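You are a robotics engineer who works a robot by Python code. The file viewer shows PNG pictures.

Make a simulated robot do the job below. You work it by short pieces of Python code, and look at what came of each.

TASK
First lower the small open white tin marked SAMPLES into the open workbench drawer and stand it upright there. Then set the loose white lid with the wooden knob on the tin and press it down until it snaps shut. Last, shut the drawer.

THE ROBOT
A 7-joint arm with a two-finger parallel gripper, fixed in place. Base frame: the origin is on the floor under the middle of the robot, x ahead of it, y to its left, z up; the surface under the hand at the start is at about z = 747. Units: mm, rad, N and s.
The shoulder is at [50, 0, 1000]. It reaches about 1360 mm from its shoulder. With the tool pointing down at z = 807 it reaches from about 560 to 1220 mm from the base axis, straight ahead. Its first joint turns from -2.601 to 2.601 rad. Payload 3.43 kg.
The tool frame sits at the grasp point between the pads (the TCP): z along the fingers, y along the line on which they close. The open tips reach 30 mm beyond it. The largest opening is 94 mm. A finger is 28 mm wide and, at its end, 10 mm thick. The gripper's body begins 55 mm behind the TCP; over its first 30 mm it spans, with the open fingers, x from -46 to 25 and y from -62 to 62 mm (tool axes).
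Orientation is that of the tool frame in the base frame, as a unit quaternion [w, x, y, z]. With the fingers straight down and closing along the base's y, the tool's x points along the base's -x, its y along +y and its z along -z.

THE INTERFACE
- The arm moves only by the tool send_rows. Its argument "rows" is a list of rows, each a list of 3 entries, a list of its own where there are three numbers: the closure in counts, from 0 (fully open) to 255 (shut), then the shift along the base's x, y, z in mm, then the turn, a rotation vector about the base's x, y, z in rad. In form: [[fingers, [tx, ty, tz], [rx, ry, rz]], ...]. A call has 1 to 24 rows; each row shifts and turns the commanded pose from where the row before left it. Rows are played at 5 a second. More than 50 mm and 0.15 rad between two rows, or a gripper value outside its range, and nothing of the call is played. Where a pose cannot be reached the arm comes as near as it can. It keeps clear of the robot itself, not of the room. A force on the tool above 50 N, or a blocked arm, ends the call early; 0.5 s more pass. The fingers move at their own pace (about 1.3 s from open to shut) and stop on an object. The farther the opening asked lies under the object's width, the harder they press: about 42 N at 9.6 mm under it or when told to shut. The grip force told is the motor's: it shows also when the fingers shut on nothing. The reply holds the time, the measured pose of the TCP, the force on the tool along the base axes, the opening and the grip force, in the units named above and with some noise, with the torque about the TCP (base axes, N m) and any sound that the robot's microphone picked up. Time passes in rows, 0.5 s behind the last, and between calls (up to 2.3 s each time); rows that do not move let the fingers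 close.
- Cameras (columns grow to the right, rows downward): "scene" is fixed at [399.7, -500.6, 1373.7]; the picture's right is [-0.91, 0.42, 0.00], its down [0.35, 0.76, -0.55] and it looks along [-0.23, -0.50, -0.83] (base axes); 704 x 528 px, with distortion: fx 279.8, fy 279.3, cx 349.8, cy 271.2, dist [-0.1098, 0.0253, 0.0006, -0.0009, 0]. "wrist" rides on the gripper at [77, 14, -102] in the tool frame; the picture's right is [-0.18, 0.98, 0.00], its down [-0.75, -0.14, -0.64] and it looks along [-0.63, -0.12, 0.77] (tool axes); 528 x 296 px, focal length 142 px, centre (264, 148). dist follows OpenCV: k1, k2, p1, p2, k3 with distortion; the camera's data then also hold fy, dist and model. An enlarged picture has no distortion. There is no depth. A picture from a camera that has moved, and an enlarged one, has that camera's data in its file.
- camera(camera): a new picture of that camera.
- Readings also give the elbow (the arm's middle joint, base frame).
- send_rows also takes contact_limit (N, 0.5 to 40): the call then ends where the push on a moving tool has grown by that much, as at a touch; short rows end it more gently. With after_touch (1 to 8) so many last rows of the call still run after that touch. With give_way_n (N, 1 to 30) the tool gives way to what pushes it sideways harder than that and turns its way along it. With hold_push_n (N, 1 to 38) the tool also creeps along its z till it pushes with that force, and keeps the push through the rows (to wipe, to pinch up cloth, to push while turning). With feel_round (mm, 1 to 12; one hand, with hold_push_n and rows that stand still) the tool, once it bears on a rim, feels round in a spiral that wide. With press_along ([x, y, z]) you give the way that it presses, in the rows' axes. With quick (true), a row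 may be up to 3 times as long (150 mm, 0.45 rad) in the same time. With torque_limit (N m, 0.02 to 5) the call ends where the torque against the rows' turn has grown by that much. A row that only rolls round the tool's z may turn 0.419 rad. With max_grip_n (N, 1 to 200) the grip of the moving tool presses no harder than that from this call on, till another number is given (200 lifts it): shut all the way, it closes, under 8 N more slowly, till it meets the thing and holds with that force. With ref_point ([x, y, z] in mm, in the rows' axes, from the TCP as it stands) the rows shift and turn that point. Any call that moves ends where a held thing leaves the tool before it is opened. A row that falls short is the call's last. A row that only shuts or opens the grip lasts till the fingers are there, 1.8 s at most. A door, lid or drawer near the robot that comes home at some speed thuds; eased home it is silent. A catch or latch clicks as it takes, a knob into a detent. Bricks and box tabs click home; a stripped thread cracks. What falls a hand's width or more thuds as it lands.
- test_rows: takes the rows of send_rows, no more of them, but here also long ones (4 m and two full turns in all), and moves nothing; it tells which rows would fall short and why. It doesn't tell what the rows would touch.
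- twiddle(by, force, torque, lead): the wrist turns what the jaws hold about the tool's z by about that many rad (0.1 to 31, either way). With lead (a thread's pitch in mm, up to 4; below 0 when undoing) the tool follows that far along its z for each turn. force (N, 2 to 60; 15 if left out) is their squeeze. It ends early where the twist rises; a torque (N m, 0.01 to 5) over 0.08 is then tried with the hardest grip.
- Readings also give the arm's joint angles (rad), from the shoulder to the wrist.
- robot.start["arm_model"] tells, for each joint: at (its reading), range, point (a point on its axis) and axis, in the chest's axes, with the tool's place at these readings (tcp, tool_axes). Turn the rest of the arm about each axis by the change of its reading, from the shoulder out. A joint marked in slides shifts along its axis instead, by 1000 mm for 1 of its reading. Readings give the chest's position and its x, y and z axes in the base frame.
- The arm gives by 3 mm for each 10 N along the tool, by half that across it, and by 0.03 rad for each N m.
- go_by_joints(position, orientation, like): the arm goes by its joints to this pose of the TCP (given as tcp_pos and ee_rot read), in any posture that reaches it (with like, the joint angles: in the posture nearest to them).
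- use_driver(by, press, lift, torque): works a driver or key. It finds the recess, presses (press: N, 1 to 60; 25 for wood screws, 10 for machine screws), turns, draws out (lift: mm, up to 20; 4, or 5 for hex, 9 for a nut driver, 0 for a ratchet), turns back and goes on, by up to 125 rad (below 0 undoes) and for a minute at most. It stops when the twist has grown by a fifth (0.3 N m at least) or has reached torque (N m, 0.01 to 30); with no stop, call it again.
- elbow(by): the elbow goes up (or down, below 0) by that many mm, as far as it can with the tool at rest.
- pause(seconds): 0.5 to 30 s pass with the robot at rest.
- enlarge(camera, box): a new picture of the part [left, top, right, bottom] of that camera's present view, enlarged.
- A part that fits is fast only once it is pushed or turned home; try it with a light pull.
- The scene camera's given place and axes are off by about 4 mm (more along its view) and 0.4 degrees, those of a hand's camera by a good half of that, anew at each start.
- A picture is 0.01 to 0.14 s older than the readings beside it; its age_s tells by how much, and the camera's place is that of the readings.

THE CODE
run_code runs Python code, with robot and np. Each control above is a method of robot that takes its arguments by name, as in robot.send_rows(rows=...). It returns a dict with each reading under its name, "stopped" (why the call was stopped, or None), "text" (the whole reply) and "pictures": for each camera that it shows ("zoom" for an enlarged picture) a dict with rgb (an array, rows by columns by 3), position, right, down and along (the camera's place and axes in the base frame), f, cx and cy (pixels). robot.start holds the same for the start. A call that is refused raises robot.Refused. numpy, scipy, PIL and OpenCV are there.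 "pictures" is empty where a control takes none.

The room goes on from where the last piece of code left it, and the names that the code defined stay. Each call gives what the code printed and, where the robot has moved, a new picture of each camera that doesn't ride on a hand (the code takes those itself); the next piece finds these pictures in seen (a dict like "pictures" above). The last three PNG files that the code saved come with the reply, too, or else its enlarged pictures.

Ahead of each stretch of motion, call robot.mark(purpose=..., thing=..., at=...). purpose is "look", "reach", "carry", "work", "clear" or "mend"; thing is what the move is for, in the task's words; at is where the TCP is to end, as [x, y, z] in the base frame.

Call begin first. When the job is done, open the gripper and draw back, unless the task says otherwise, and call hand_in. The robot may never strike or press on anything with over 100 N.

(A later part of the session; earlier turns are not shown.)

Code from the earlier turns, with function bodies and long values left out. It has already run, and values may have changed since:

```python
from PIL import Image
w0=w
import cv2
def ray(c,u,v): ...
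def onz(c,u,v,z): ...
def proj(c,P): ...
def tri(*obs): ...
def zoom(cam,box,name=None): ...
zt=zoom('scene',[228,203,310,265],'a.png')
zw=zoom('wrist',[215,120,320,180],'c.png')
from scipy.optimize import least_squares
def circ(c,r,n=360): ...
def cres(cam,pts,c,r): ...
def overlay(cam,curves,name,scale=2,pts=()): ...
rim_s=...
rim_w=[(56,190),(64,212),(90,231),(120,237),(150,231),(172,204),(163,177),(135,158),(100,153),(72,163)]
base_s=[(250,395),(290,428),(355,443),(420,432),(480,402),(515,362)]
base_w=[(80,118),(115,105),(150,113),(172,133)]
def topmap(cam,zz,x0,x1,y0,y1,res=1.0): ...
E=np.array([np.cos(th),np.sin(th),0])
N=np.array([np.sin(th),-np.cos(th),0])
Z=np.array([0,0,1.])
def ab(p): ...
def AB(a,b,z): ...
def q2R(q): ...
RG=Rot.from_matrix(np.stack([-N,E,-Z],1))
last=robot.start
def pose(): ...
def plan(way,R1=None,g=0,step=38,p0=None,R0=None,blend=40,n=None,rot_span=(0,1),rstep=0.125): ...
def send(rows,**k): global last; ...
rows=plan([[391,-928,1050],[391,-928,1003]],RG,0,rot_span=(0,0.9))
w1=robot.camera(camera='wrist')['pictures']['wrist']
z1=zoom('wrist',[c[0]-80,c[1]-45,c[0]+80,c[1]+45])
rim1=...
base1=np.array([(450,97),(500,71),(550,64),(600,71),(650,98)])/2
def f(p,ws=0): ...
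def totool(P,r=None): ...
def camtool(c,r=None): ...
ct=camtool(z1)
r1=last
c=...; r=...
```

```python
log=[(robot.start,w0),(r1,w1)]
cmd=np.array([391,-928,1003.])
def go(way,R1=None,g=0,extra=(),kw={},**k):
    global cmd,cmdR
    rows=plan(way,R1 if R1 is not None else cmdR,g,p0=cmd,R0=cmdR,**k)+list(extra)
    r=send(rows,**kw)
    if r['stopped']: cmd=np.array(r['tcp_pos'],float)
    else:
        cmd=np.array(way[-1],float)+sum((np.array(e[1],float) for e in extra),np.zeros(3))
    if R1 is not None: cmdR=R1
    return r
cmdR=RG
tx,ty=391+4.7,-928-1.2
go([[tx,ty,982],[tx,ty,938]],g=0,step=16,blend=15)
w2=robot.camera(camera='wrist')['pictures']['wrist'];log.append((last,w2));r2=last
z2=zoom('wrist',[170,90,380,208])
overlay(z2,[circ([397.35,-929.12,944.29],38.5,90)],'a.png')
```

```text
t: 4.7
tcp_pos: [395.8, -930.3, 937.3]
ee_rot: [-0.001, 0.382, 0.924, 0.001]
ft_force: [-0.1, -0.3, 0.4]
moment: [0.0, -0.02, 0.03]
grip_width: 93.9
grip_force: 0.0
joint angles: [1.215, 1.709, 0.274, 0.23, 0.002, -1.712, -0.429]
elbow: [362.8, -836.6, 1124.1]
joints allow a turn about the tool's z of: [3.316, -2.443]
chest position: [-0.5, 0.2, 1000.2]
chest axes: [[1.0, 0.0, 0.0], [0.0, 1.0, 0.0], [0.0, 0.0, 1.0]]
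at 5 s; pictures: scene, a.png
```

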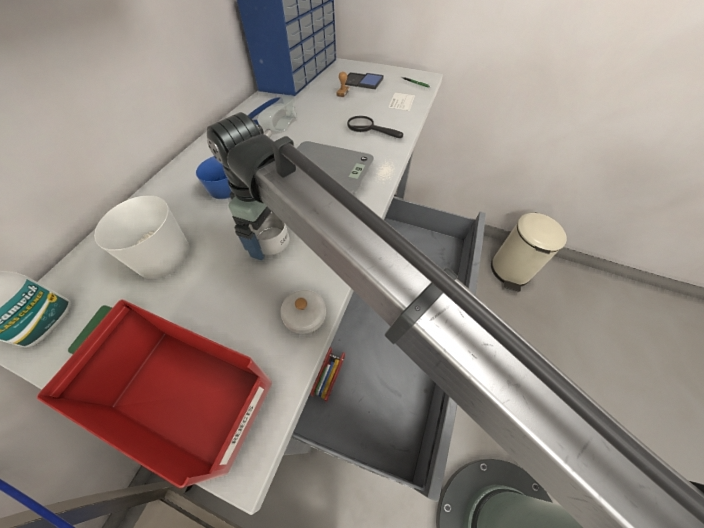

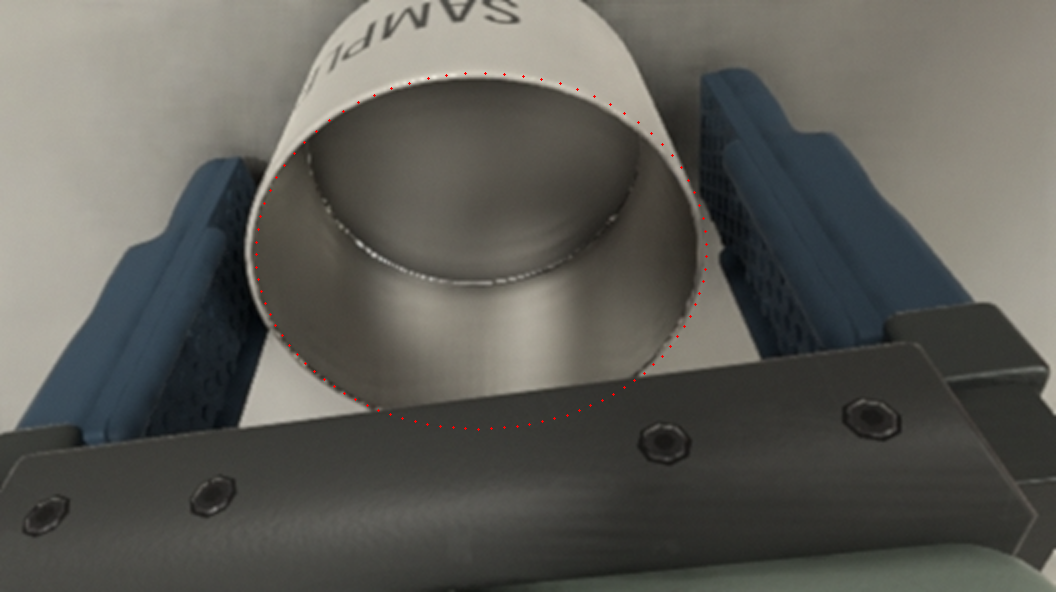

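```python
rim2=np.array([(245,245),(258,190),(300,137),(380,88),(470,73),(560,87),(640,130),(688,185),(702,245),(690,310),(645,372),(345,397),(290,352),(255,297)])/2
def f(p):
    c=p[:3];r=p[3]
    return np.r_[cres(z1,rim1,c,r),cres(z2,rim2,c,r)]
s=least_squares(f,[392,-928,948,40]);print(s.x,s.fun)
ct2=camtool(z2);print(ct2['position'])
for zz in (-5,-7,-9):
    s=least_squares(lambda p:cres(ct2,rim2,np.r_[p[:2],zz],p[2]),[0,0,40]);print(zz,s.x,abs(s.fun).max())
print(onz(ct2,701/2,76/2,30),onz(ct2,240/2,158/2,30))
```

```text
[ 396.35 -928.46  946.24   38.12] [-0.33 -0.08 -0.26 -0.27 -0.33 -0.17  0.06  0.27  0.41  0.66  0.55  0.2
 -0.   -0.38 -0.44 -0.74  0.92  0.94  0.43  0.36 -0.   -0.34 -0.48 -0.15
 -0.47 -0.39 -0.04 -0.17 -0.21  0.45]
[  77.46   15.07 -102.68]
-5 [-2.03  0.7  39.73] 0.5570528631864633
-7 [-0.4   1.   38.92] 0.5456473689905934
-9 [ 1.22  1.29 38.11] 0.5342418751269733
[13.61 48.4  30.  ] [ 13.29 -46.57  30.  ]
at 5 s; pictures: none, as the robot has not moved
```

```python
send([[255,[0,0,0],[0,0,0]]],max_grip_n=20)
w3=robot.camera(camera='wrist')['pictures']['wrist'];log.append((last,w3));r3=last
z3=zoom('wrist',[170,80,380,198])
overlay(z3,[],'a.png')
print(camtool(z3)['position'])
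```

```text
t: 6.3
tcp_pos: [395.8, -930.4, 937.2]
ee_rot: [-0.001, 0.382, 0.924, 0.001]
ft_force: [0.3, 0.3, 0.4]
mean force: [-0.19, 0.07, -0.25]
moment: [0.03, -0.03, -0.02]
grip_width: 77.7
grip_force: 20.6
joint angles: [1.215, 1.709, 0.274, 0.23, 0.002, -1.712, -0.429]
elbow: [362.8, -836.6, 1124.1]
joints allow a turn about the tool's z of: [3.316, -2.443]
chest position: [-0.5, 0.2, 1000.2]
chest axes: [[1.0, 0.0, 0.0], [0.0, 1.0, 0.0], [0.0, 0.0, 1.0]]
[  77.39   15.14 -102.68]
at 6 s; pictures: scene, a.png
```

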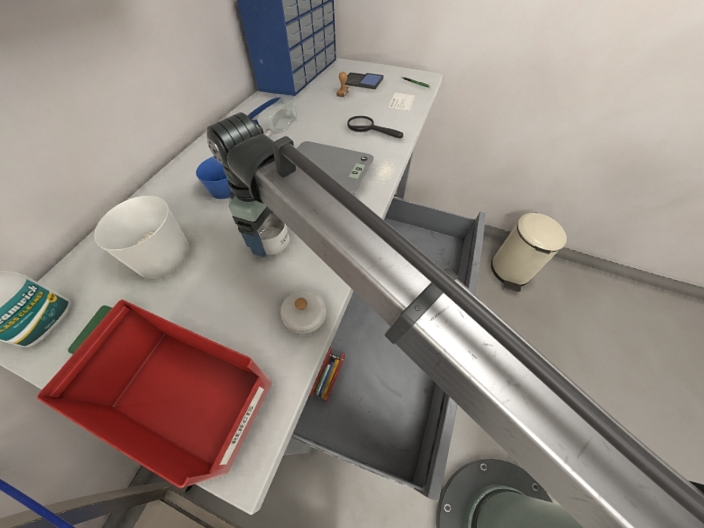

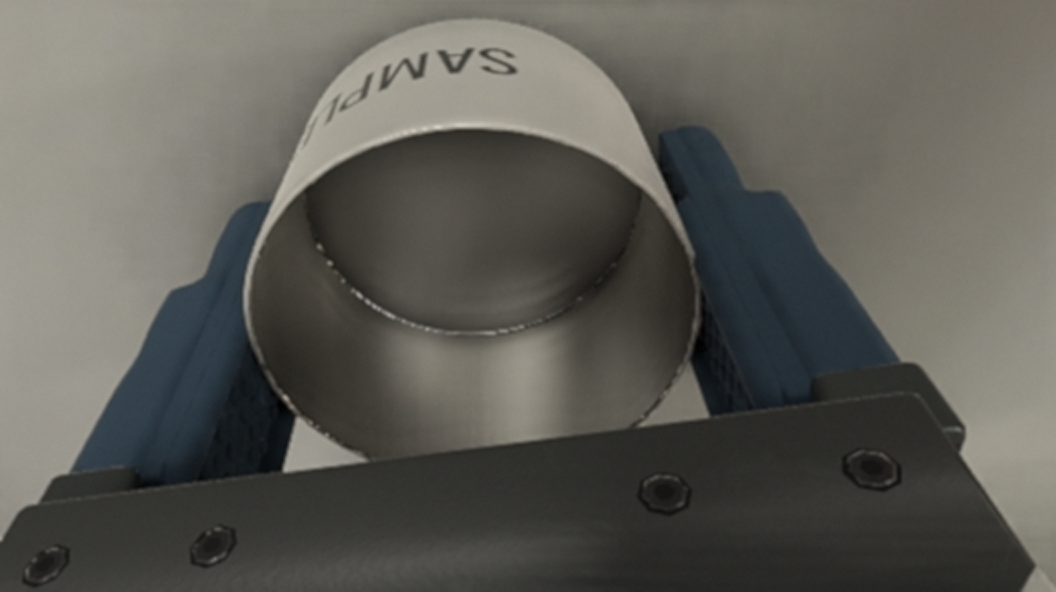

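```python
PL=AB(-265,612,788)
robot.mark(purpose='carry',thing='white tin marked SAMPLES',at=[round(float(x),1) for x in PL])
way=[[tx,ty,1010],[PL[0],PL[1],1000],[PL[0],PL[1],800]]
print(len(plan(way,RG,255,p0=cmd,R0=RG,blend=60,step=40)))
go(way,g=255,blend=60,step=40)
w4=robot.camera(camera='wrist')['pictures']['wrist'];log.append((last,w4));r4=last
overlay(w4,[],'a.png')
z4=zoom('wrist',[170,80,380,198])
overlay(z4,[],'b.png')
print(cmd,camtool(z4)['position'])
```

```text
22
t: 11.0
tcp_pos: [243.2, -621.3, 799.3]
ee_rot: [-0.001, 0.382, 0.924, 0.001]
ft_force: [-0.4, -0.4, -1.4]
moment: [-0.01, -0.04, 0.0]
grip_width: 77.4
grip_force: 20.2
joint angles: [1.269, 1.571, 0.094, 0.058, 0.002, -1.573, -0.483]
elbow: [215.0, -528.1, 1001.0]
joints allow a turn about the tool's z of: [3.491, -2.443]
chest position: [-0.5, 0.2, 1000.2]
chest axes: [[1.0, 0.0, 0.0], [0.0, 1.0, 0.0], [0.0, 0.0, 1.0]]
[ 243.74 -620.77  800.  ] [  76.75   14.07 -101.08]
at 11 s; pictures: scene, a.png, b.png
```

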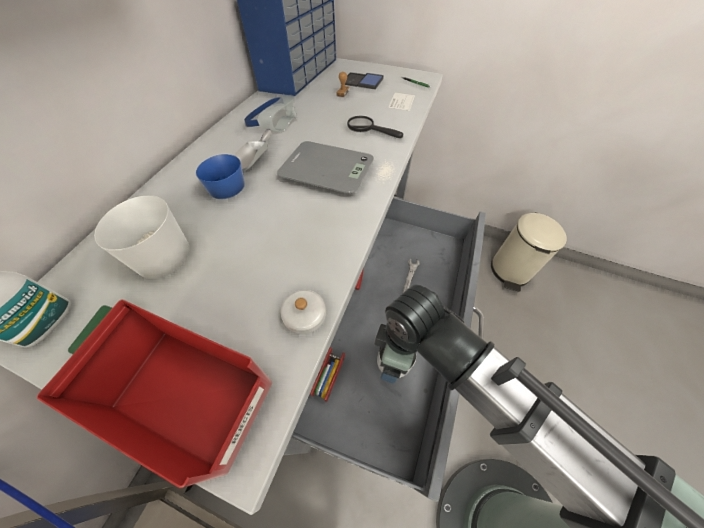

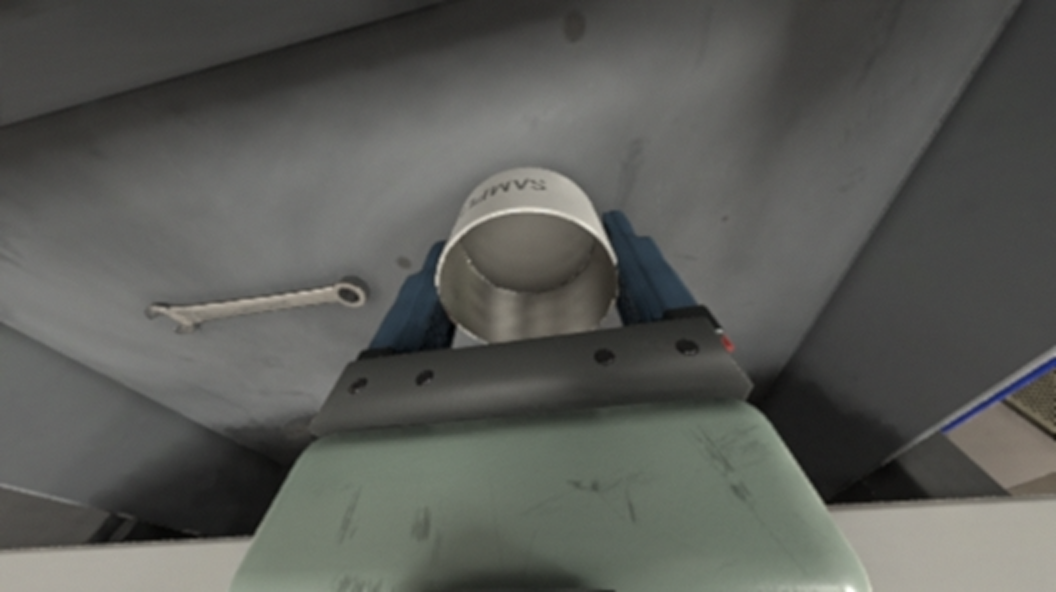

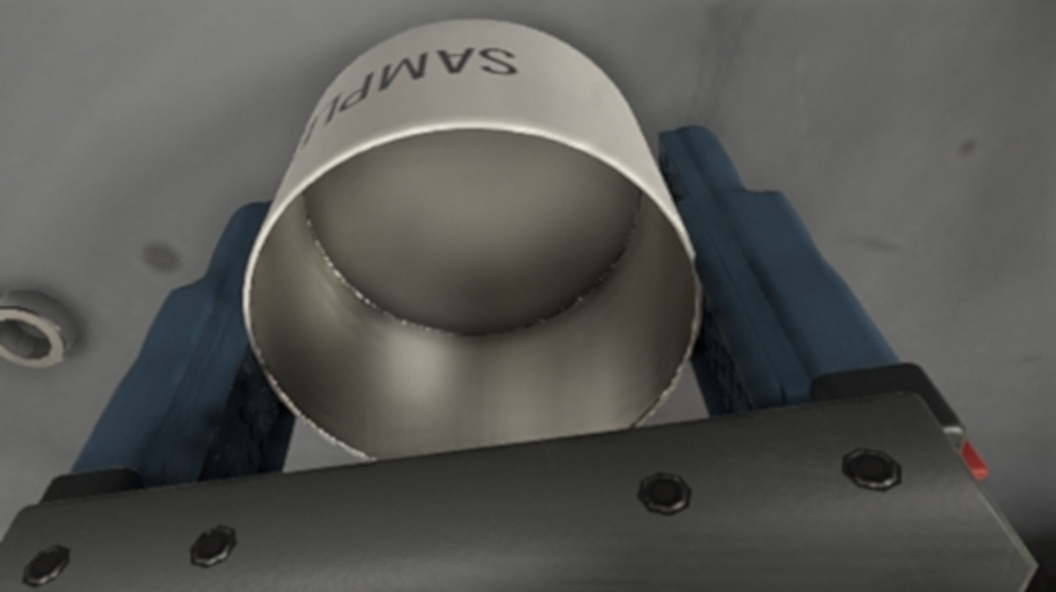

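```python
send([[255,[0,0,-3],[0,0,0]]]*2+[[255,[0,0,-1.5],[0,0,0]]]*12,contact_limit=3)
w5=robot.camera(camera='wrist')['pictures']['wrist'];log.append((last,w5));r5=last
z5=zoom('wrist',[170,80,380,198])
overlay(z5,[],'b.png')
print(camtool(z5)['position'],z5['position'])
```

```text
t: 13.6
tcp_pos: [244.2, -622.6, 785.2]
ee_rot: [-0.001, 0.382, 0.924, 0.001]
ft_force: [0.0, 0.0, 0.2]
moment: [0.01, -0.02, -0.04]
grip_width: 77.4
grip_force: 19.9
joint angles: [1.269, 1.548, 0.094, 0.058, 0.002, -1.55, -0.483]
elbow: [216.9, -525.6, 986.9]
joints allow a turn about the tool's z of: [3.491, -2.443]
chest position: [-0.5, 0.2, 1000.2]
chest axes: [[1.0, 0.0, 0.0], [0.0, 1.0, 0.0], [0.0, 0.0, 1.0]]
stopped in row 11: the force on the tool changed by as much as was asked; the commanded pose now lies on the row's line, as far along as the tool got
[  77.39   14.99 -101.78] [ 200.1 -557.6  887.2]
at 14 s; pictures: scene, b.png
```

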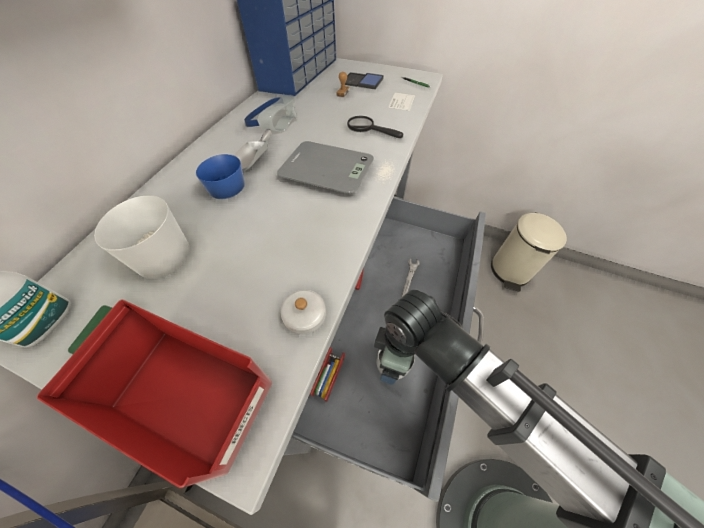

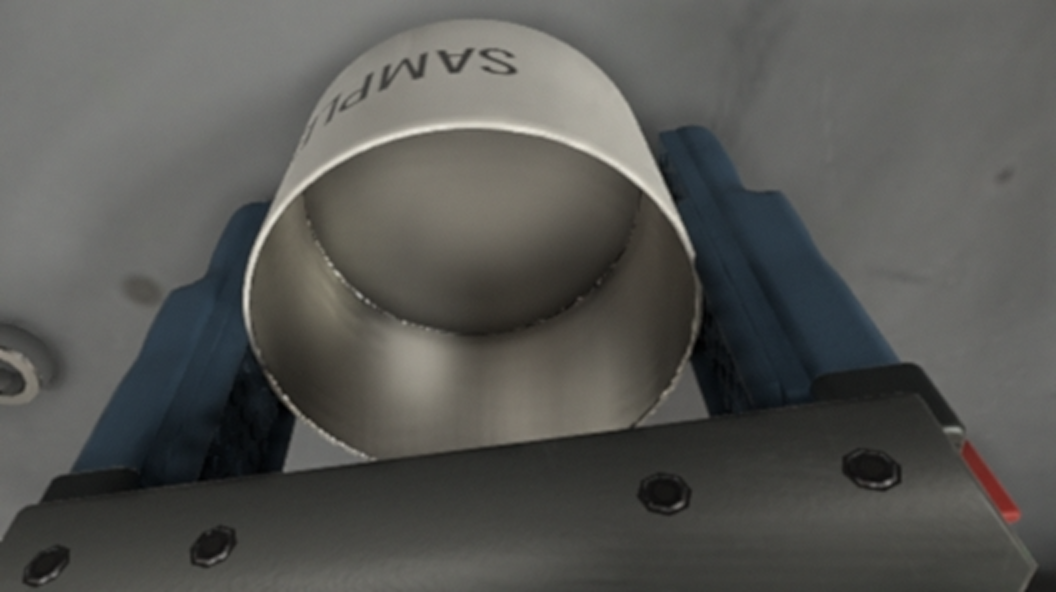

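```python
for c_,w_ in [([391,-928,1003],w1),([tx,ty,938],w2),([243.74,-620.77,800],w4),([243.74,-620.77,786],w5)]:
    print(RG.inv().apply(w_['position']-np.array(c_)))
robot.mark(purpose='clear',thing='white tin marked SAMPLES',at=[243.7,-620.8,860])
send([[0,[0,0,0],[0,0,0]]])
w6=robot.camera(camera='wrist')['pictures']['wrist'];log.append((last,w6));r6=last
z6=zoom('wrist',[170,80,380,198])
overlay(z6,[],'a.png')
zl2=zoom('scene',[272,284,336,338],'b.png')
```

```text
[ 74.99  14.65 -99.6 ]
[  76.4    13.94 -102.2 ]
[  76.55   12.9  -100.6 ]
[  75.56   13.61 -101.2 ]
t: 14.4
tcp_pos: [244.2, -622.6, 785.2]
ee_rot: [-0.001, 0.382, 0.924, 0.001]
ft_force: [-0.7, 0.3, -0.3]
mean force: [0.12, -0.01, 0.2]
moment: [0.01, -0.04, -0.03]
grip_width: 93.7
grip_force: 0.1
joint angles: [1.269, 1.548, 0.094, 0.058, 0.002, -1.55, -0.483]
elbow: [216.9, -525.6, 986.9]
joints allow a turn about the tool's z of: [3.491, -2.443]
chest position: [-0.5, 0.2, 1000.2]
chest axes: [[1.0, 0.0, 0.0], [0.0, 1.0, 0.0], [0.0, 0.0, 1.0]]
at 14 s; pictures: scene, a.png, b.png
```

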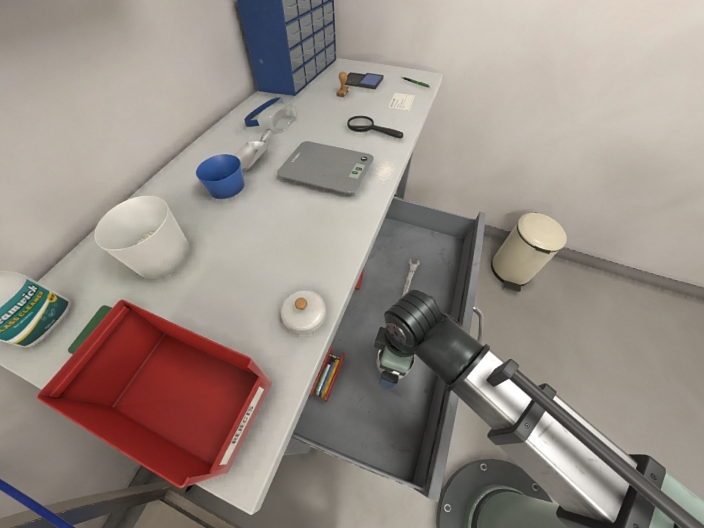

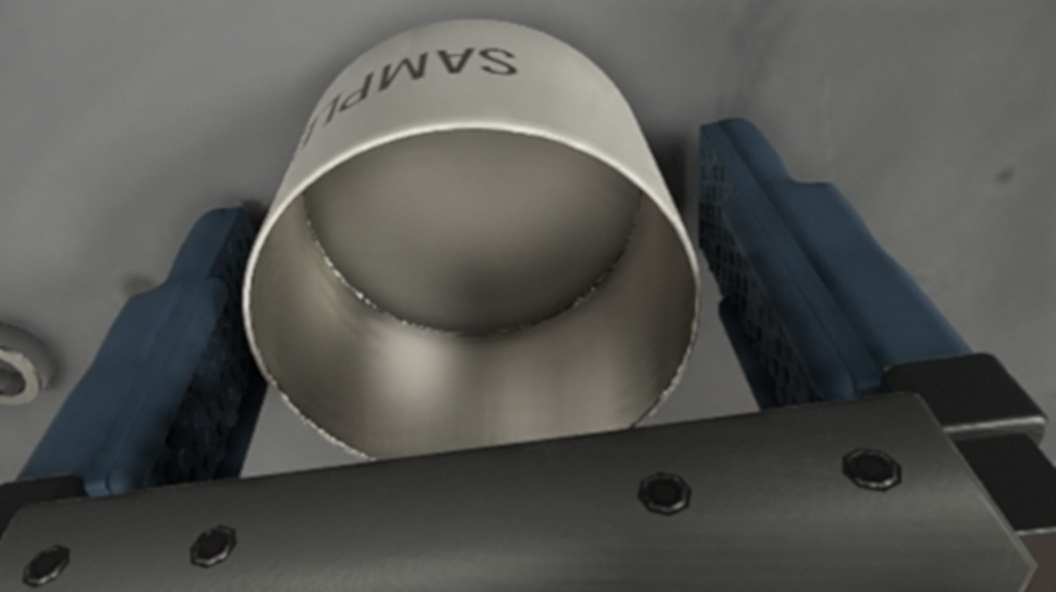

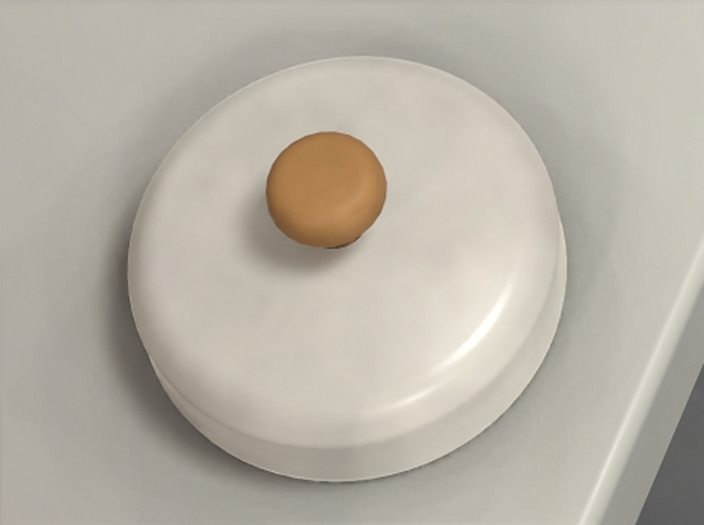

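```python
cmd=np.array([243.74,-620.77,786.0])
go([[243.74,-620.77,860]],g=0,step=30)
w7=robot.camera(camera='wrist')['pictures']['wrist'];log.append((last,w7));r7=last
z7=zoom('wrist',[183,62,343,152])
robot.mark(purpose='reach',thing='white lid with the wooden knob',at=[387,-737,947])
go([[243.74,-620.77,992],[387,-737,985]],g=lambda t:min(1,t*1.3)*125,blend=80,step=40)
w8=robot.camera(camera='wrist')['pictures']['wrist'];log.append((last,w8));r8=last
z8=zoom('wrist',[183,62,343,152])
overlay(z7,[],'a.png');overlay(z8,[],'b.png');overlay(w8,[],'c.png')
```

```text
t: 15.7
tcp_pos: [243.7, -621.3, 857.9]
ee_rot: [-0.001, 0.382, 0.924, 0.001]
ft_force: [0.2, 0.2, 0.3]
moment: [0.02, 0.0, -0.02]
grip_width: 93.7
grip_force: 0.0
joint angles: [1.271, 1.66, 0.096, 0.059, 0.002, -1.662, -0.483]
elbow: [214.0, -523.6, 1050.9]
joints allow a turn about the tool's z of: [3.491, -2.443]
chest position: [-0.5, 0.2, 1000.2]
chest axes: [[1.0, 0.0, 0.0], [0.0, 1.0, 0.0], [0.0, 0.0, 1.0]]
t: 18.3
tcp_pos: [387.2, -736.6, 983.7]
ee_rot: [-0.002, 0.384, 0.923, 0.0]
ft_force: [0.0, 0.0, 0.2]
moment: [0.01, -0.01, -0.03]
grip_width: 47.7
grip_force: 0.0
joint angles: [1.141, 1.792, 0.182, 0.148, -0.002, -1.796, -0.356]
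elbow: [348.2, -649.0, 1161.7]
joints allow a turn about the tool's z of: [3.316, -2.618]
chest position: [-0.5, 0.2, 1000.2]
chest axes: [[1.0, 0.0, 0.0], [0.0, 1.0, 0.0], [0.0, 0.0, 1.0]]
at 18 s; pictures: scene, a.png, b.png, c.png
```

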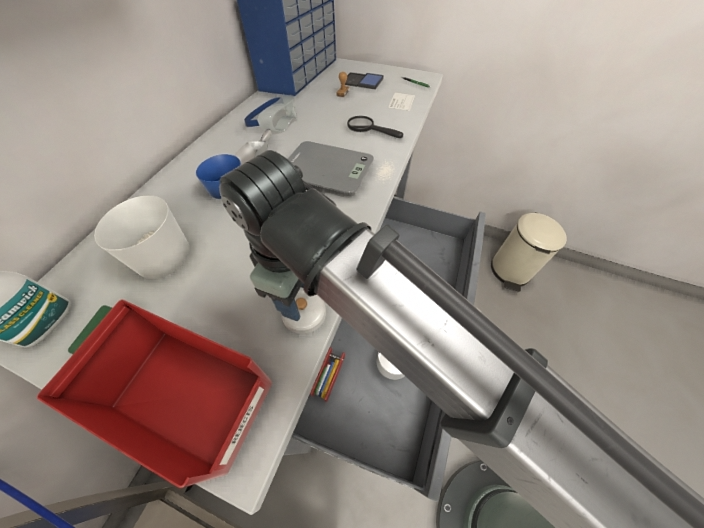

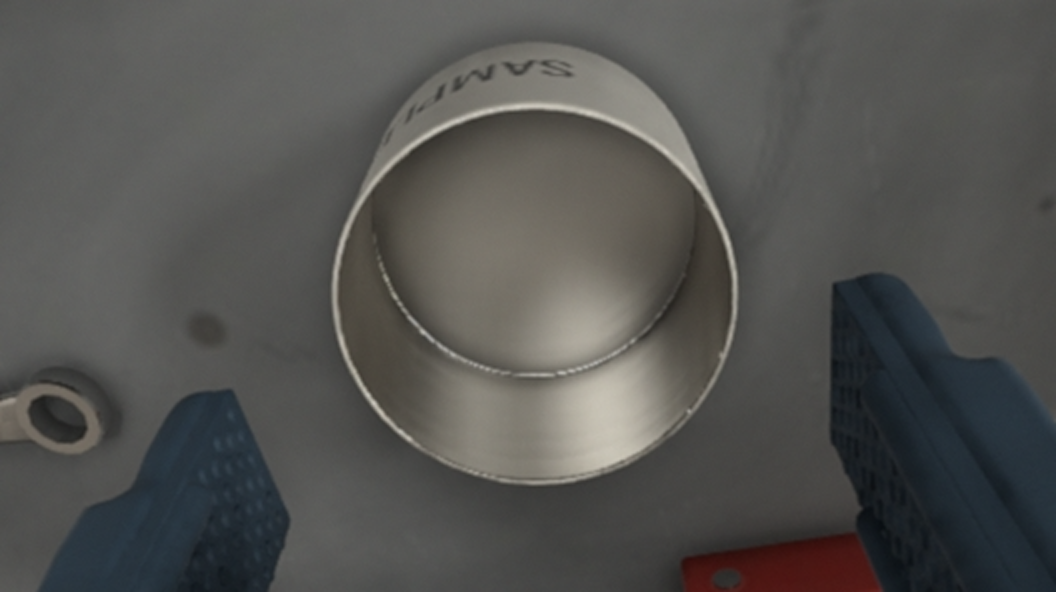

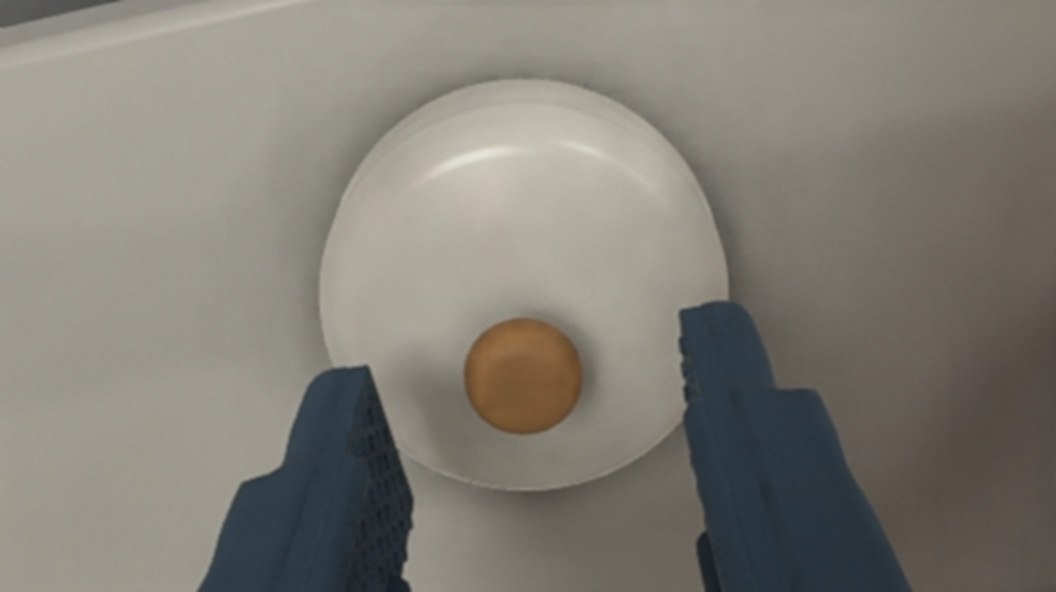

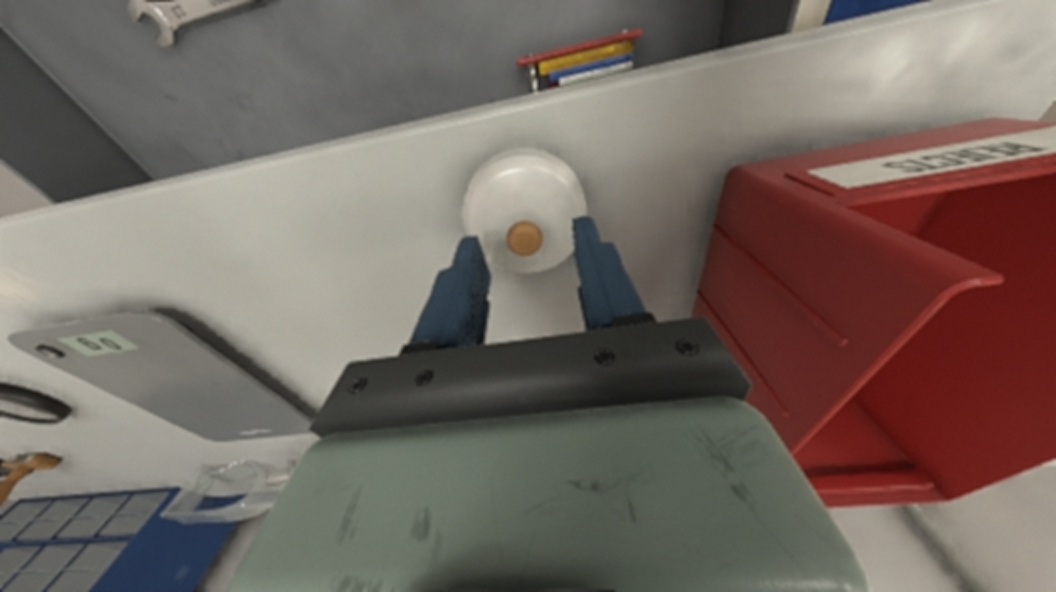

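```python
from scipy.spatial import ConvexHull
def rev(c,prof,n=90): return np.vstack([circ([c[0],c[1],c[2]+h],r,n) for r,h in prof])
def hullres(cam,P,pts):
    h=ConvexHull(proj(cam,P));pts=np.asarray(pts,float)
    d=(pts@h.equations[:,:2].T+h.equations[:,2]).max(1)
    return d*np.mean((P-cam['position'])@cam['along'])/cam['f']
def lidprof(R,h,f): return [(R,0)]+[(R-f+f*np.cos(a),h-f+f*np.sin(a)) for a in np.linspace(0,np.pi/2,7)]
def knobprof(r,zc,hh,f): return [(r-f+f*np.cos(a),zc+sg*(hh-f+f*np.sin(a))) for sg in(-1,1) for a in np.linspace(0,np.pi/2,7)]
def knobpts(cam,n=30):
    im=cam['rgb'].astype(float);im=cv2.GaussianBlur(im,(0,0),0.7)
    sat=(im[...,0]-im[...,2])/(im[...,0]+1)
    m=((sat>0.36)&(im[...,1]>0.5*im[...,0])&(im[...,0]>80)).astype(np.uint8)
    cs,_=cv2.findContours(cv2.resize(m*255,None,fx=4,fy=4,interpolation=cv2.INTER_LINEAR)//128,cv2.RETR_EXTERNAL,cv2.CHAIN_APPROX_NONE)
    c=max(cs,key=cv2.contourArea)[:,0,:]
    return (c[::max(1,len(c)//n)]+0.5)/4
L8=np.array([(319,300),(325,245),(345,190),(380,138),(440,97),(520,78),(600,94),(660,133),(700,188),(722,245),(729,285),(675,430),(620,468),(530,491),(460,481),(415,460),(328,350)])/2
Ls=np.array([(127,275),(140,200),(190,130),(270,77),(365,55),(450,72),(520,125),(555,195),(567,260),(550,335),(500,410),(420,465),(325,482),(240,460),(180,410),(148,352)])
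Lw=np.array([(334,90),(350,62),(400,46),(435,54),(455,77),(460,105),(445,138),(395,159),(355,148),(335,120)])
K8,Ks,Kw=knobpts(z8),knobpts(zl2),knobpts(zw)
def f(p):
    c=p[:3];R,h,fl,rk,zc,hh,fk=p[3:10];ds=np.r_[p[10:12],0];dw=np.r_[p[12:14],0]
    out=[]
    for cam,Lp,Kp,d in((z8,L8,K8,0),(zl2,Ls,Ks,ds),(zw,Lw,Kw,dw)):
        out+= [hullres(cam,rev(c+d,lidprof(R,h,fl)),Lp),0.6*hullres(cam,rev(c+d,knobprof(rk,zc,hh,fk),48),Kp)]
    return np.concatenate(out+[0.05*p[10:12],0.2*p[12:14],[0.05*(fk-4)]])
s=least_squares(f,[387,-737,897,41.5,18,6,11,37,5,4,0,0,0,0],diff_step=None,x_scale=1.0)
print(s.x,np.std(s.fun));lid=s.x
ct8=camtool(z8);print(ct8['position'],totool(lid[:3]))
print([onz(ct8,u/2,v/2,30) for u,v in [(367,366),(414,500),(679,310)]])
zs8=zoom('scene',[255,270,345,340],'a.png')
```

```text
[ 388.83 -742.27  893.01   41.21   19.76    5.23   10.5    39.06    2.52
    0.64   -4.37    0.97   -0.17    3.62] 0.27184877438437377
[  76.15   14.11 -100.64] [-5.51 -2.7  90.68]
[array([ 12.64, -23.79,  30.  ]), array([-13.51, -23.33,  30.  ]), array([13.14, 24.57, 30.  ])]
at 18 s; pictures: a.png
```

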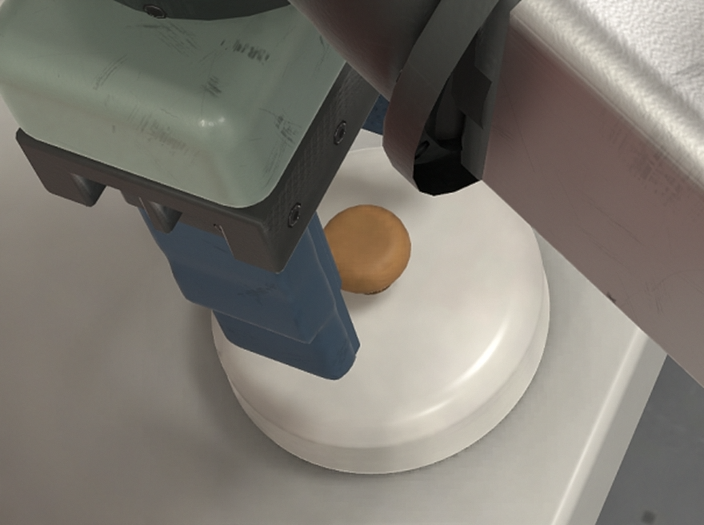

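```python
rim6=np.array([(243,295),(257,238),(300,185),(380,137),(470,123),(560,138),(640,181),(686,235),(700,295),(688,360),(645,420),(345,449),(290,405),(254,348)])/2
base6=np.array([(350,66),(400,33),(470,18),(530,27),(580,54)])/2
rim7=np.array([(331,292),(345,225),(385,165),(450,119),(530,103),(610,116),(675,156),(722,218),(739,290),(725,365),(680,428),(610,472),(535,486),(460,472),(390,428),(345,360)])/2
base7=np.array([(440,70),(480,50),(530,41),(580,48),(630,74)])/2
base3=base6
def f(p):
    c=p[:3];r=p[3];cb=np.r_[c[:2],c[2]-p[4]];c2=p[5:8];cb2=np.r_[c2[:2],c2[2]-p[4]]
    return np.r_[cres(z6,rim6,c,r),cres(z6,base6,cb,r),cres(z7,rim7,c,r),cres(z7,base7,cb,r),
                 cres(z3,rim6,c2,r),cres(z3,base3,cb2,r),cres(z1,rim1,c2,r),cres(z1,base1,cb2,r)]
s=least_squares(f,[244,-621,793,39,48,396,-929,945]);print(s.x,np.std(s.fun))
for nm,cam,rm,bs,rr in(('z6',z6,rim6,base6,r6),('z7',z7,rim7,base7,r7),('z3',z3,rim6,base6,r3),('z1',z1,rim1,base1,r1)):
  for r in(38.5,39,39.5):
    s=least_squares(lambda p:np.r_[cres(cam,rm,p[:3],r),cres(cam,bs,np.r_[p[:2],p[3]],r)],np.r_[rr['tcp_pos'][:2],rr['tcp_pos'][2]-30,rr['tcp_pos'][2]-80]);print(nm,r,s.x,totool(s.x[:3],rr),np.std(s.fun).round(2))
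for z0_ in(895,897,899):
    def f(p):
        c=np.r_[p[:2],z0_];R,h,fl,rk,zc,hh,fk=p[2:9];ds=np.r_[p[9:11],p[13]];dw=np.r_[p[11:13],0]
        out=[]
        for cam,Lp,Kp,d in((z8,L8,K8,0),(zl2,Ls,Ks,ds),(zw,Lw,Kw,dw)):
            out+= [hullres(cam,rev(c+d,lidprof(R,h,fl)),Lp),0.6*hullres(cam,rev(c+d,knobprof(rk,zc,hh,fk),48),Kp)]
        return np.concatenate(out+[0.05*p[9:11],0.1*p[11:13],[0.05*(fk-4),0.05*p[13]]])
    s=least_squares(f,[387,-737,41.5,18,6,11,37,5,4,0,0,0,0,0]);print(z0_,s.x,np.std(s.fun).round(3),totool(np.r_[s.x[:2],z0_]))
```

```text
[ 243.95 -621.14  793.35   38.16   48.18  396.26 -928.72  946.07] 0.37508827669489464
z6 38.5 [ 244.35 -621.88  792.32  743.21] [ 0.42  0.62 -7.12] 0.24
z6 39 [ 244.92 -622.71  791.09  741.34] [-0.57  0.43 -5.89] 0.24
z6 39.5 [ 245.49 -623.55  789.85  739.47] [-1.57  0.25 -4.66] 0.24
z7 38.5 [ 244.3  -621.49  792.25  744.57] [-0.73  0.22 65.65] 0.15
z7 39 [ 244.88 -622.32  790.08  741.78] [-1.73  0.03 67.82] 0.15
z7 39.5 [ 245.46 -623.16  787.91  738.99] [-2.74 -0.15 69.98] 0.15
z3 38.5 [ 396.1  -929.55  945.21  896.11] [ 0.41  0.82 -8.01] 0.24
z3 39 [ 396.68 -930.39  943.98  894.24] [-0.59  0.64 -6.78] 0.24
z3 39.5 [ 397.25 -931.22  942.75  892.37] [-1.59  0.45 -5.55] 0.24
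z1 38.5 [ 397.28 -929.01  944.48  896.92] [-3.97  4.15 57.32] 0.2
z1 39 [ 397.91 -929.85  942.42  894.25] [-5.02  4.   59.37] 0.21
z1 39.5 [ 398.55 -930.69  940.37  891.58] [-6.06  3.86 61.42] 0.21
895 [ 388.31 -741.48   40.72   20.7     6.45   10.4    38.84    2.97    1.28
   -3.64    3.62   -1.28    2.62    4.67] 0.254 [-4.57 -2.52 88.69]
897 [ 387.87 -740.79   40.4    21.26    7.54   10.32   38.47    3.2     1.62
   -3.07    4.91   -2.33    1.71    6.71] 0.259 [-3.77 -2.35 86.69]
899 [ 387.42 -740.1    40.08   21.77    8.56   10.28   38.1     3.79    2.56
   -2.5     6.22   -3.38    0.81    8.75] 0.274 [-2.95 -2.18 84.69]
at 18 s; pictures: none, as the robot has not moved
```

```python
LP=np.array([387,-737,0.])+3.5*N-2.8*E
go([[LP[0],LP[1],970],[LP[0],LP[1],952]],g=125,step=12,blend=10)
w9=robot.camera(camera='wrist')['pictures']['wrist'];log.append((last,w9));r9=last
z9=zoom('wrist',[173,70,357,174])
overlay(z9,[],'a.png')
zs9=zoom('scene',[255,270,345,340],'b.png')
print(cmd)
```

```text
t: 19.4
tcp_pos: [387.3, -740.8, 954.1]
ee_rot: [-0.001, 0.382, 0.924, 0.001]
ft_force: [0.2, 1.1, 10.6]
moment: [0.15, -0.06, -0.01]
grip_width: 47.4
grip_force: 0.5
joint angles: [1.145, 1.758, 0.182, 0.148, 0.002, -1.759, -0.358]
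elbow: [350.2, -653.5, 1132.1]
joints allow a turn about the tool's z of: [3.316, -2.618]
chest position: [-0.6, 0.4, 1000.2]
chest axes: [[1.0, 0.0, 0.0001], [0.0, 1.0, -0.0003], [-0.0001, 0.0003, 1.0]]
[ 387.48 -741.46  952.  ]
at 19 s; pictures: scene, a.png, b.png
```

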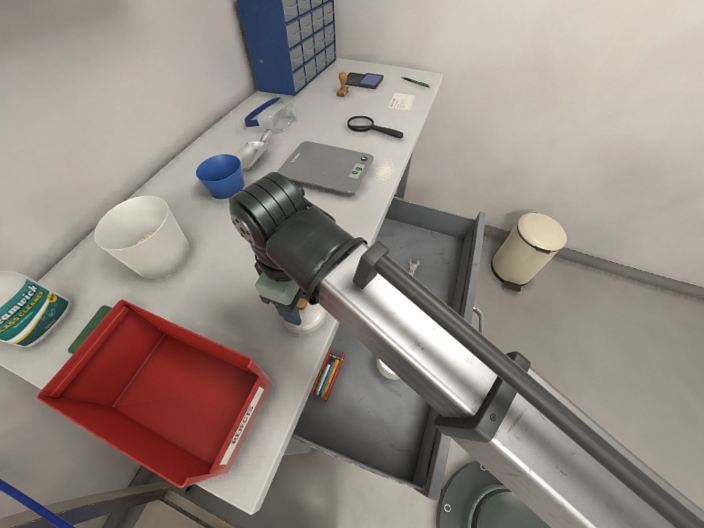

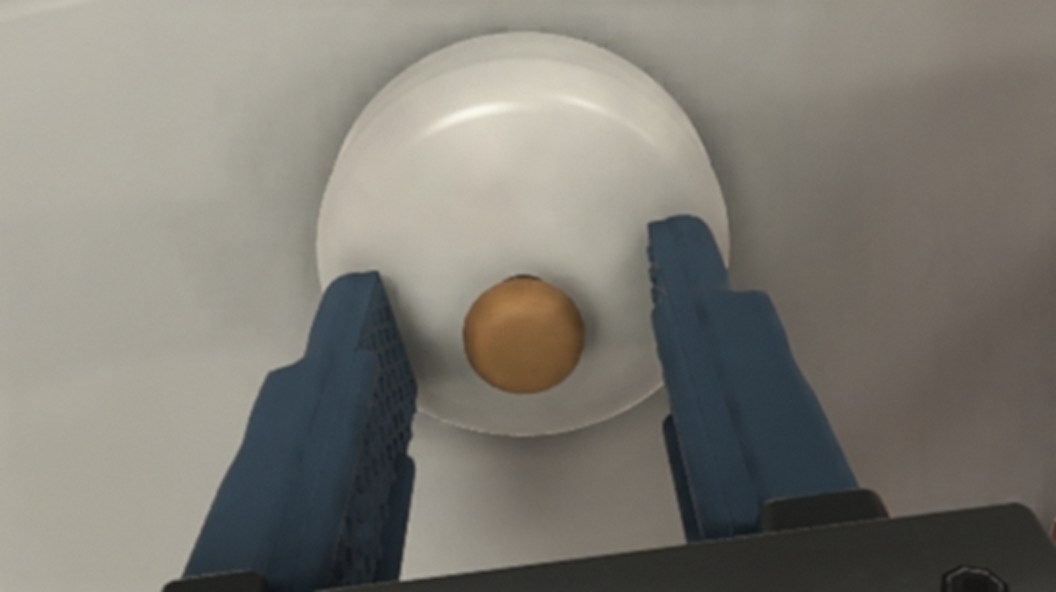

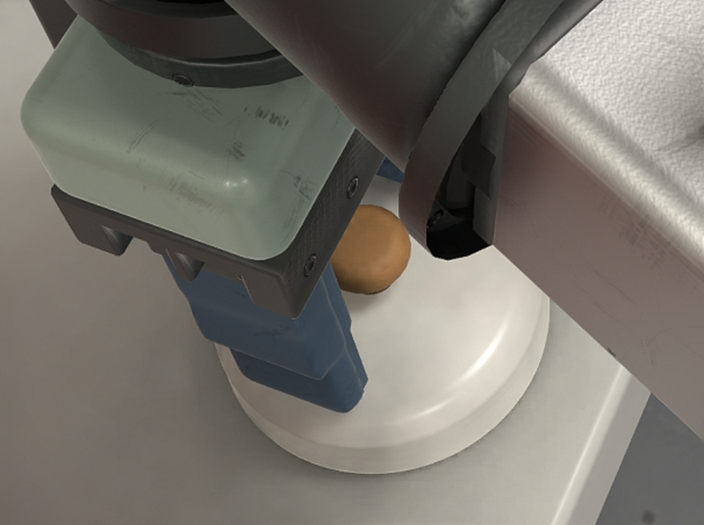

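```python
L9=np.array([(316,245),(324,190),(347,135),(385,86),(445,47),(525,30),(600,46),(660,85),(700,138),(724,195),(731,240),(655,394),(600,423),(525,437),(470,431),(425,414),(320,285)])/2
K9=knobpts(z9)
ct9=camtool(z9);print(ct9['position'],z9['position'])
print([onz(ct9,u/2,v/2,30) for u,v in [(378,271),(418,385),(647,223)]])
def lidprof2(R,h,f,dome): 
    return lidprof(R,h,f)+[((R-f)*t,h+dome*(1-t*t)) for t in (0.8,0.6,0.3)]
for z0_ in(895,897,899,901,903):
    def f(p):
        c=np.r_[p[:2],z0_];R,h,fl,rk,zc,hh,fk=p[2:9];ds=np.r_[p[9:11],p[13]];dw=np.r_[p[11:13],0];d8=p[14:17]
        out=[]
        for cam,Lp,Kp,d in((z9,L9,K9,0),(z8,L8,K8,d8),(zl2,Ls,Ks,ds),(zw,Lw,Kw,dw)):
            out+= [hullres(cam,rev(c+d,lidprof(R,h,fl)),Lp),0.6*hullres(cam,rev(c+d,knobprof(rk,zc,hh,fk),48),Kp)]
        return np.concatenate(out+[0.05*p[9:11],0.1*p[11:13],[0.05*(fk-4),0.05*p[13]],0.3*d8])
    s=least_squares(f,[387,-737,41.5,18,6,11,37,5,4,0,0,0,0,0,0,0,0]);print(z0_,s.x,np.std(s.fun).round(3),totool(np.r_[s.x[:2],z0_]))
Image.fromarray(zw['rgb'][30:175,315:480]).resize((990,870),Image.BICUBIC).save('a.png')
zk=zoom('wrist',[220,100,308,150]);overlay(zk,[],'b.png')
```

```text
[  76.82   14.71 -100.68] [ 343.4 -676.4 1055. ]
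[array([ 13.62, -23.5 ,  30.  ]), array([-12.02, -23.2 ,  30.  ]), array([13.75, 24.67, 30.  ])]
895 [ 387.04 -739.67   40.75   20.79    6.56   10.31   38.71    3.12    1.24
   -2.38    1.7     0.05    0.81    4.53    1.29   -1.84   -0.04] 0.235 [ 0.83  0.55 59.1 ]
897 [ 386.56 -738.97   40.42   20.94    7.34   10.23   38.18    3.31    1.53
   -1.77    3.14   -0.87   -0.08    6.98    1.37   -1.93   -0.16] 0.242 [ 1.66  0.71 57.11]
899 [ 386.09 -738.29   40.1    21.05    8.07   10.16   37.65    3.56    1.92
   -1.16    4.58   -1.77   -0.96    9.42    1.45   -2.01   -0.27] 0.263 [ 2.49  0.87 55.11]
901 [ 385.61 -737.58   39.75   20.96    8.45   10.1    37.15    4.03    2.66
   -0.54    6.04   -2.7    -1.87   11.88    1.53   -2.09   -0.39] 0.294 [ 3.33  1.03 53.11]
903 [ 385.13 -736.88   39.42   21.04    9.11   10.01   36.63    4.21    2.93
    0.07    7.48   -3.62   -2.76   14.31    1.6    -2.17   -0.51] 0.333 [ 4.17  1.19 51.11]
at 19 s; pictures: a.png, b.png
```

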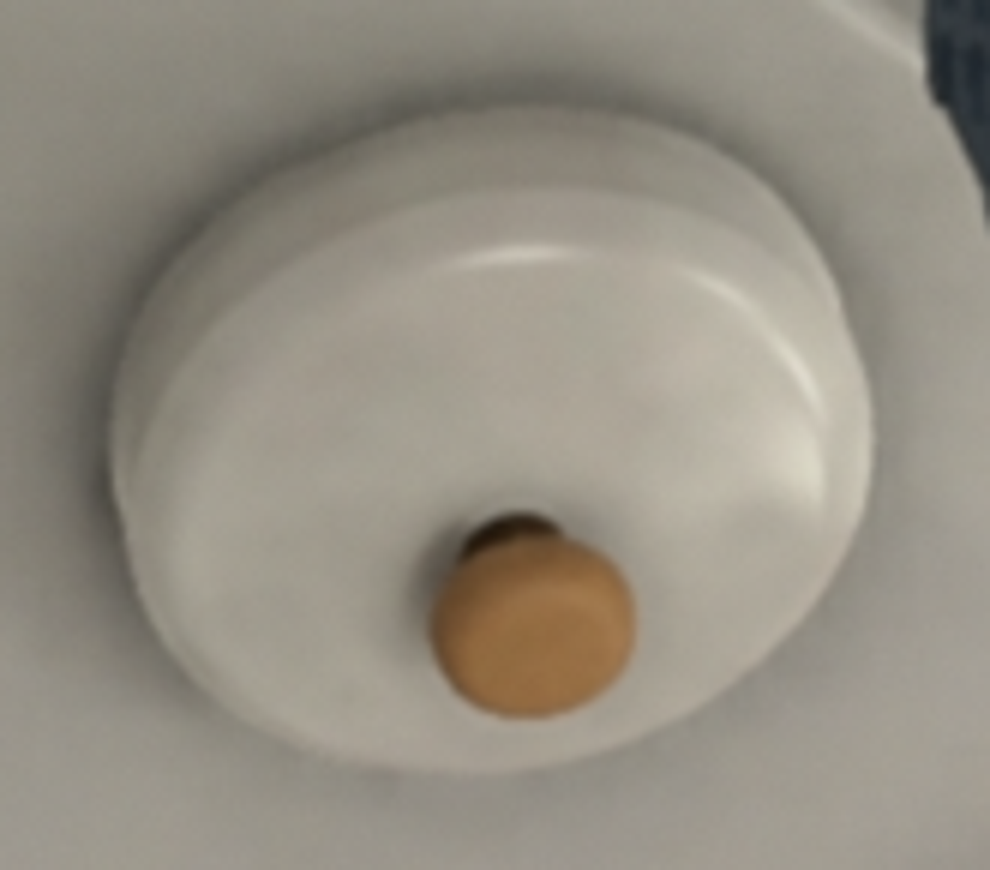

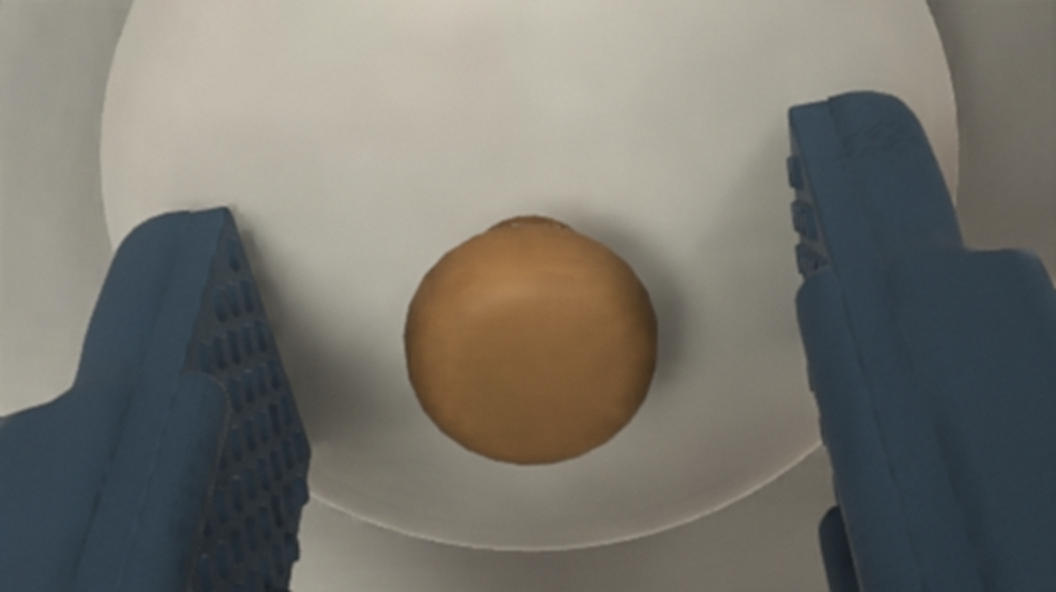

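```python
d=-0.8*N+4*Z
send([[140,list(d),[0,0,0]],[255,[0,0,0],[0,0,0]]],max_grip_n=200);cmd=cmd+d
w10=robot.camera(camera='wrist')['pictures']['wrist'];log.append((last,w10));r10=last
z10=zoom('wrist',[173,70,357,174])
overlay(z10,[],'a.png')
zs10=zoom('scene',[255,270,345,340],'b.png')
print(cmd,z10['position'])
```

```text
t: 20.3
tcp_pos: [387.0, -741.3, 956.3]
ee_rot: [0.0, 0.382, 0.924, 0.0]
ft_force: [0.2, 2.4, 16.1]
moment: [0.06, 0.14, -0.04]
grip_width: 18.8
grip_force: 42.5
joint angles: [1.145, 1.761, 0.182, 0.148, 0.002, -1.761, -0.36]
elbow: [343.2, -652.1, 1136.7]
joints allow a turn about the tool's z of: [3.316, -2.618]
chest position: [-0.6, 0.4, 1000.2]
chest axes: [[1.0, 0.0, 0.0001], [0.0, 1.0, -0.0002], [-0.0001, 0.0002, 1.0]]
[ 386.92 -740.89  956.  ] [ 341.9 -676.1 1058.4]
at 20 s; pictures: scene, a.png, b.png
```

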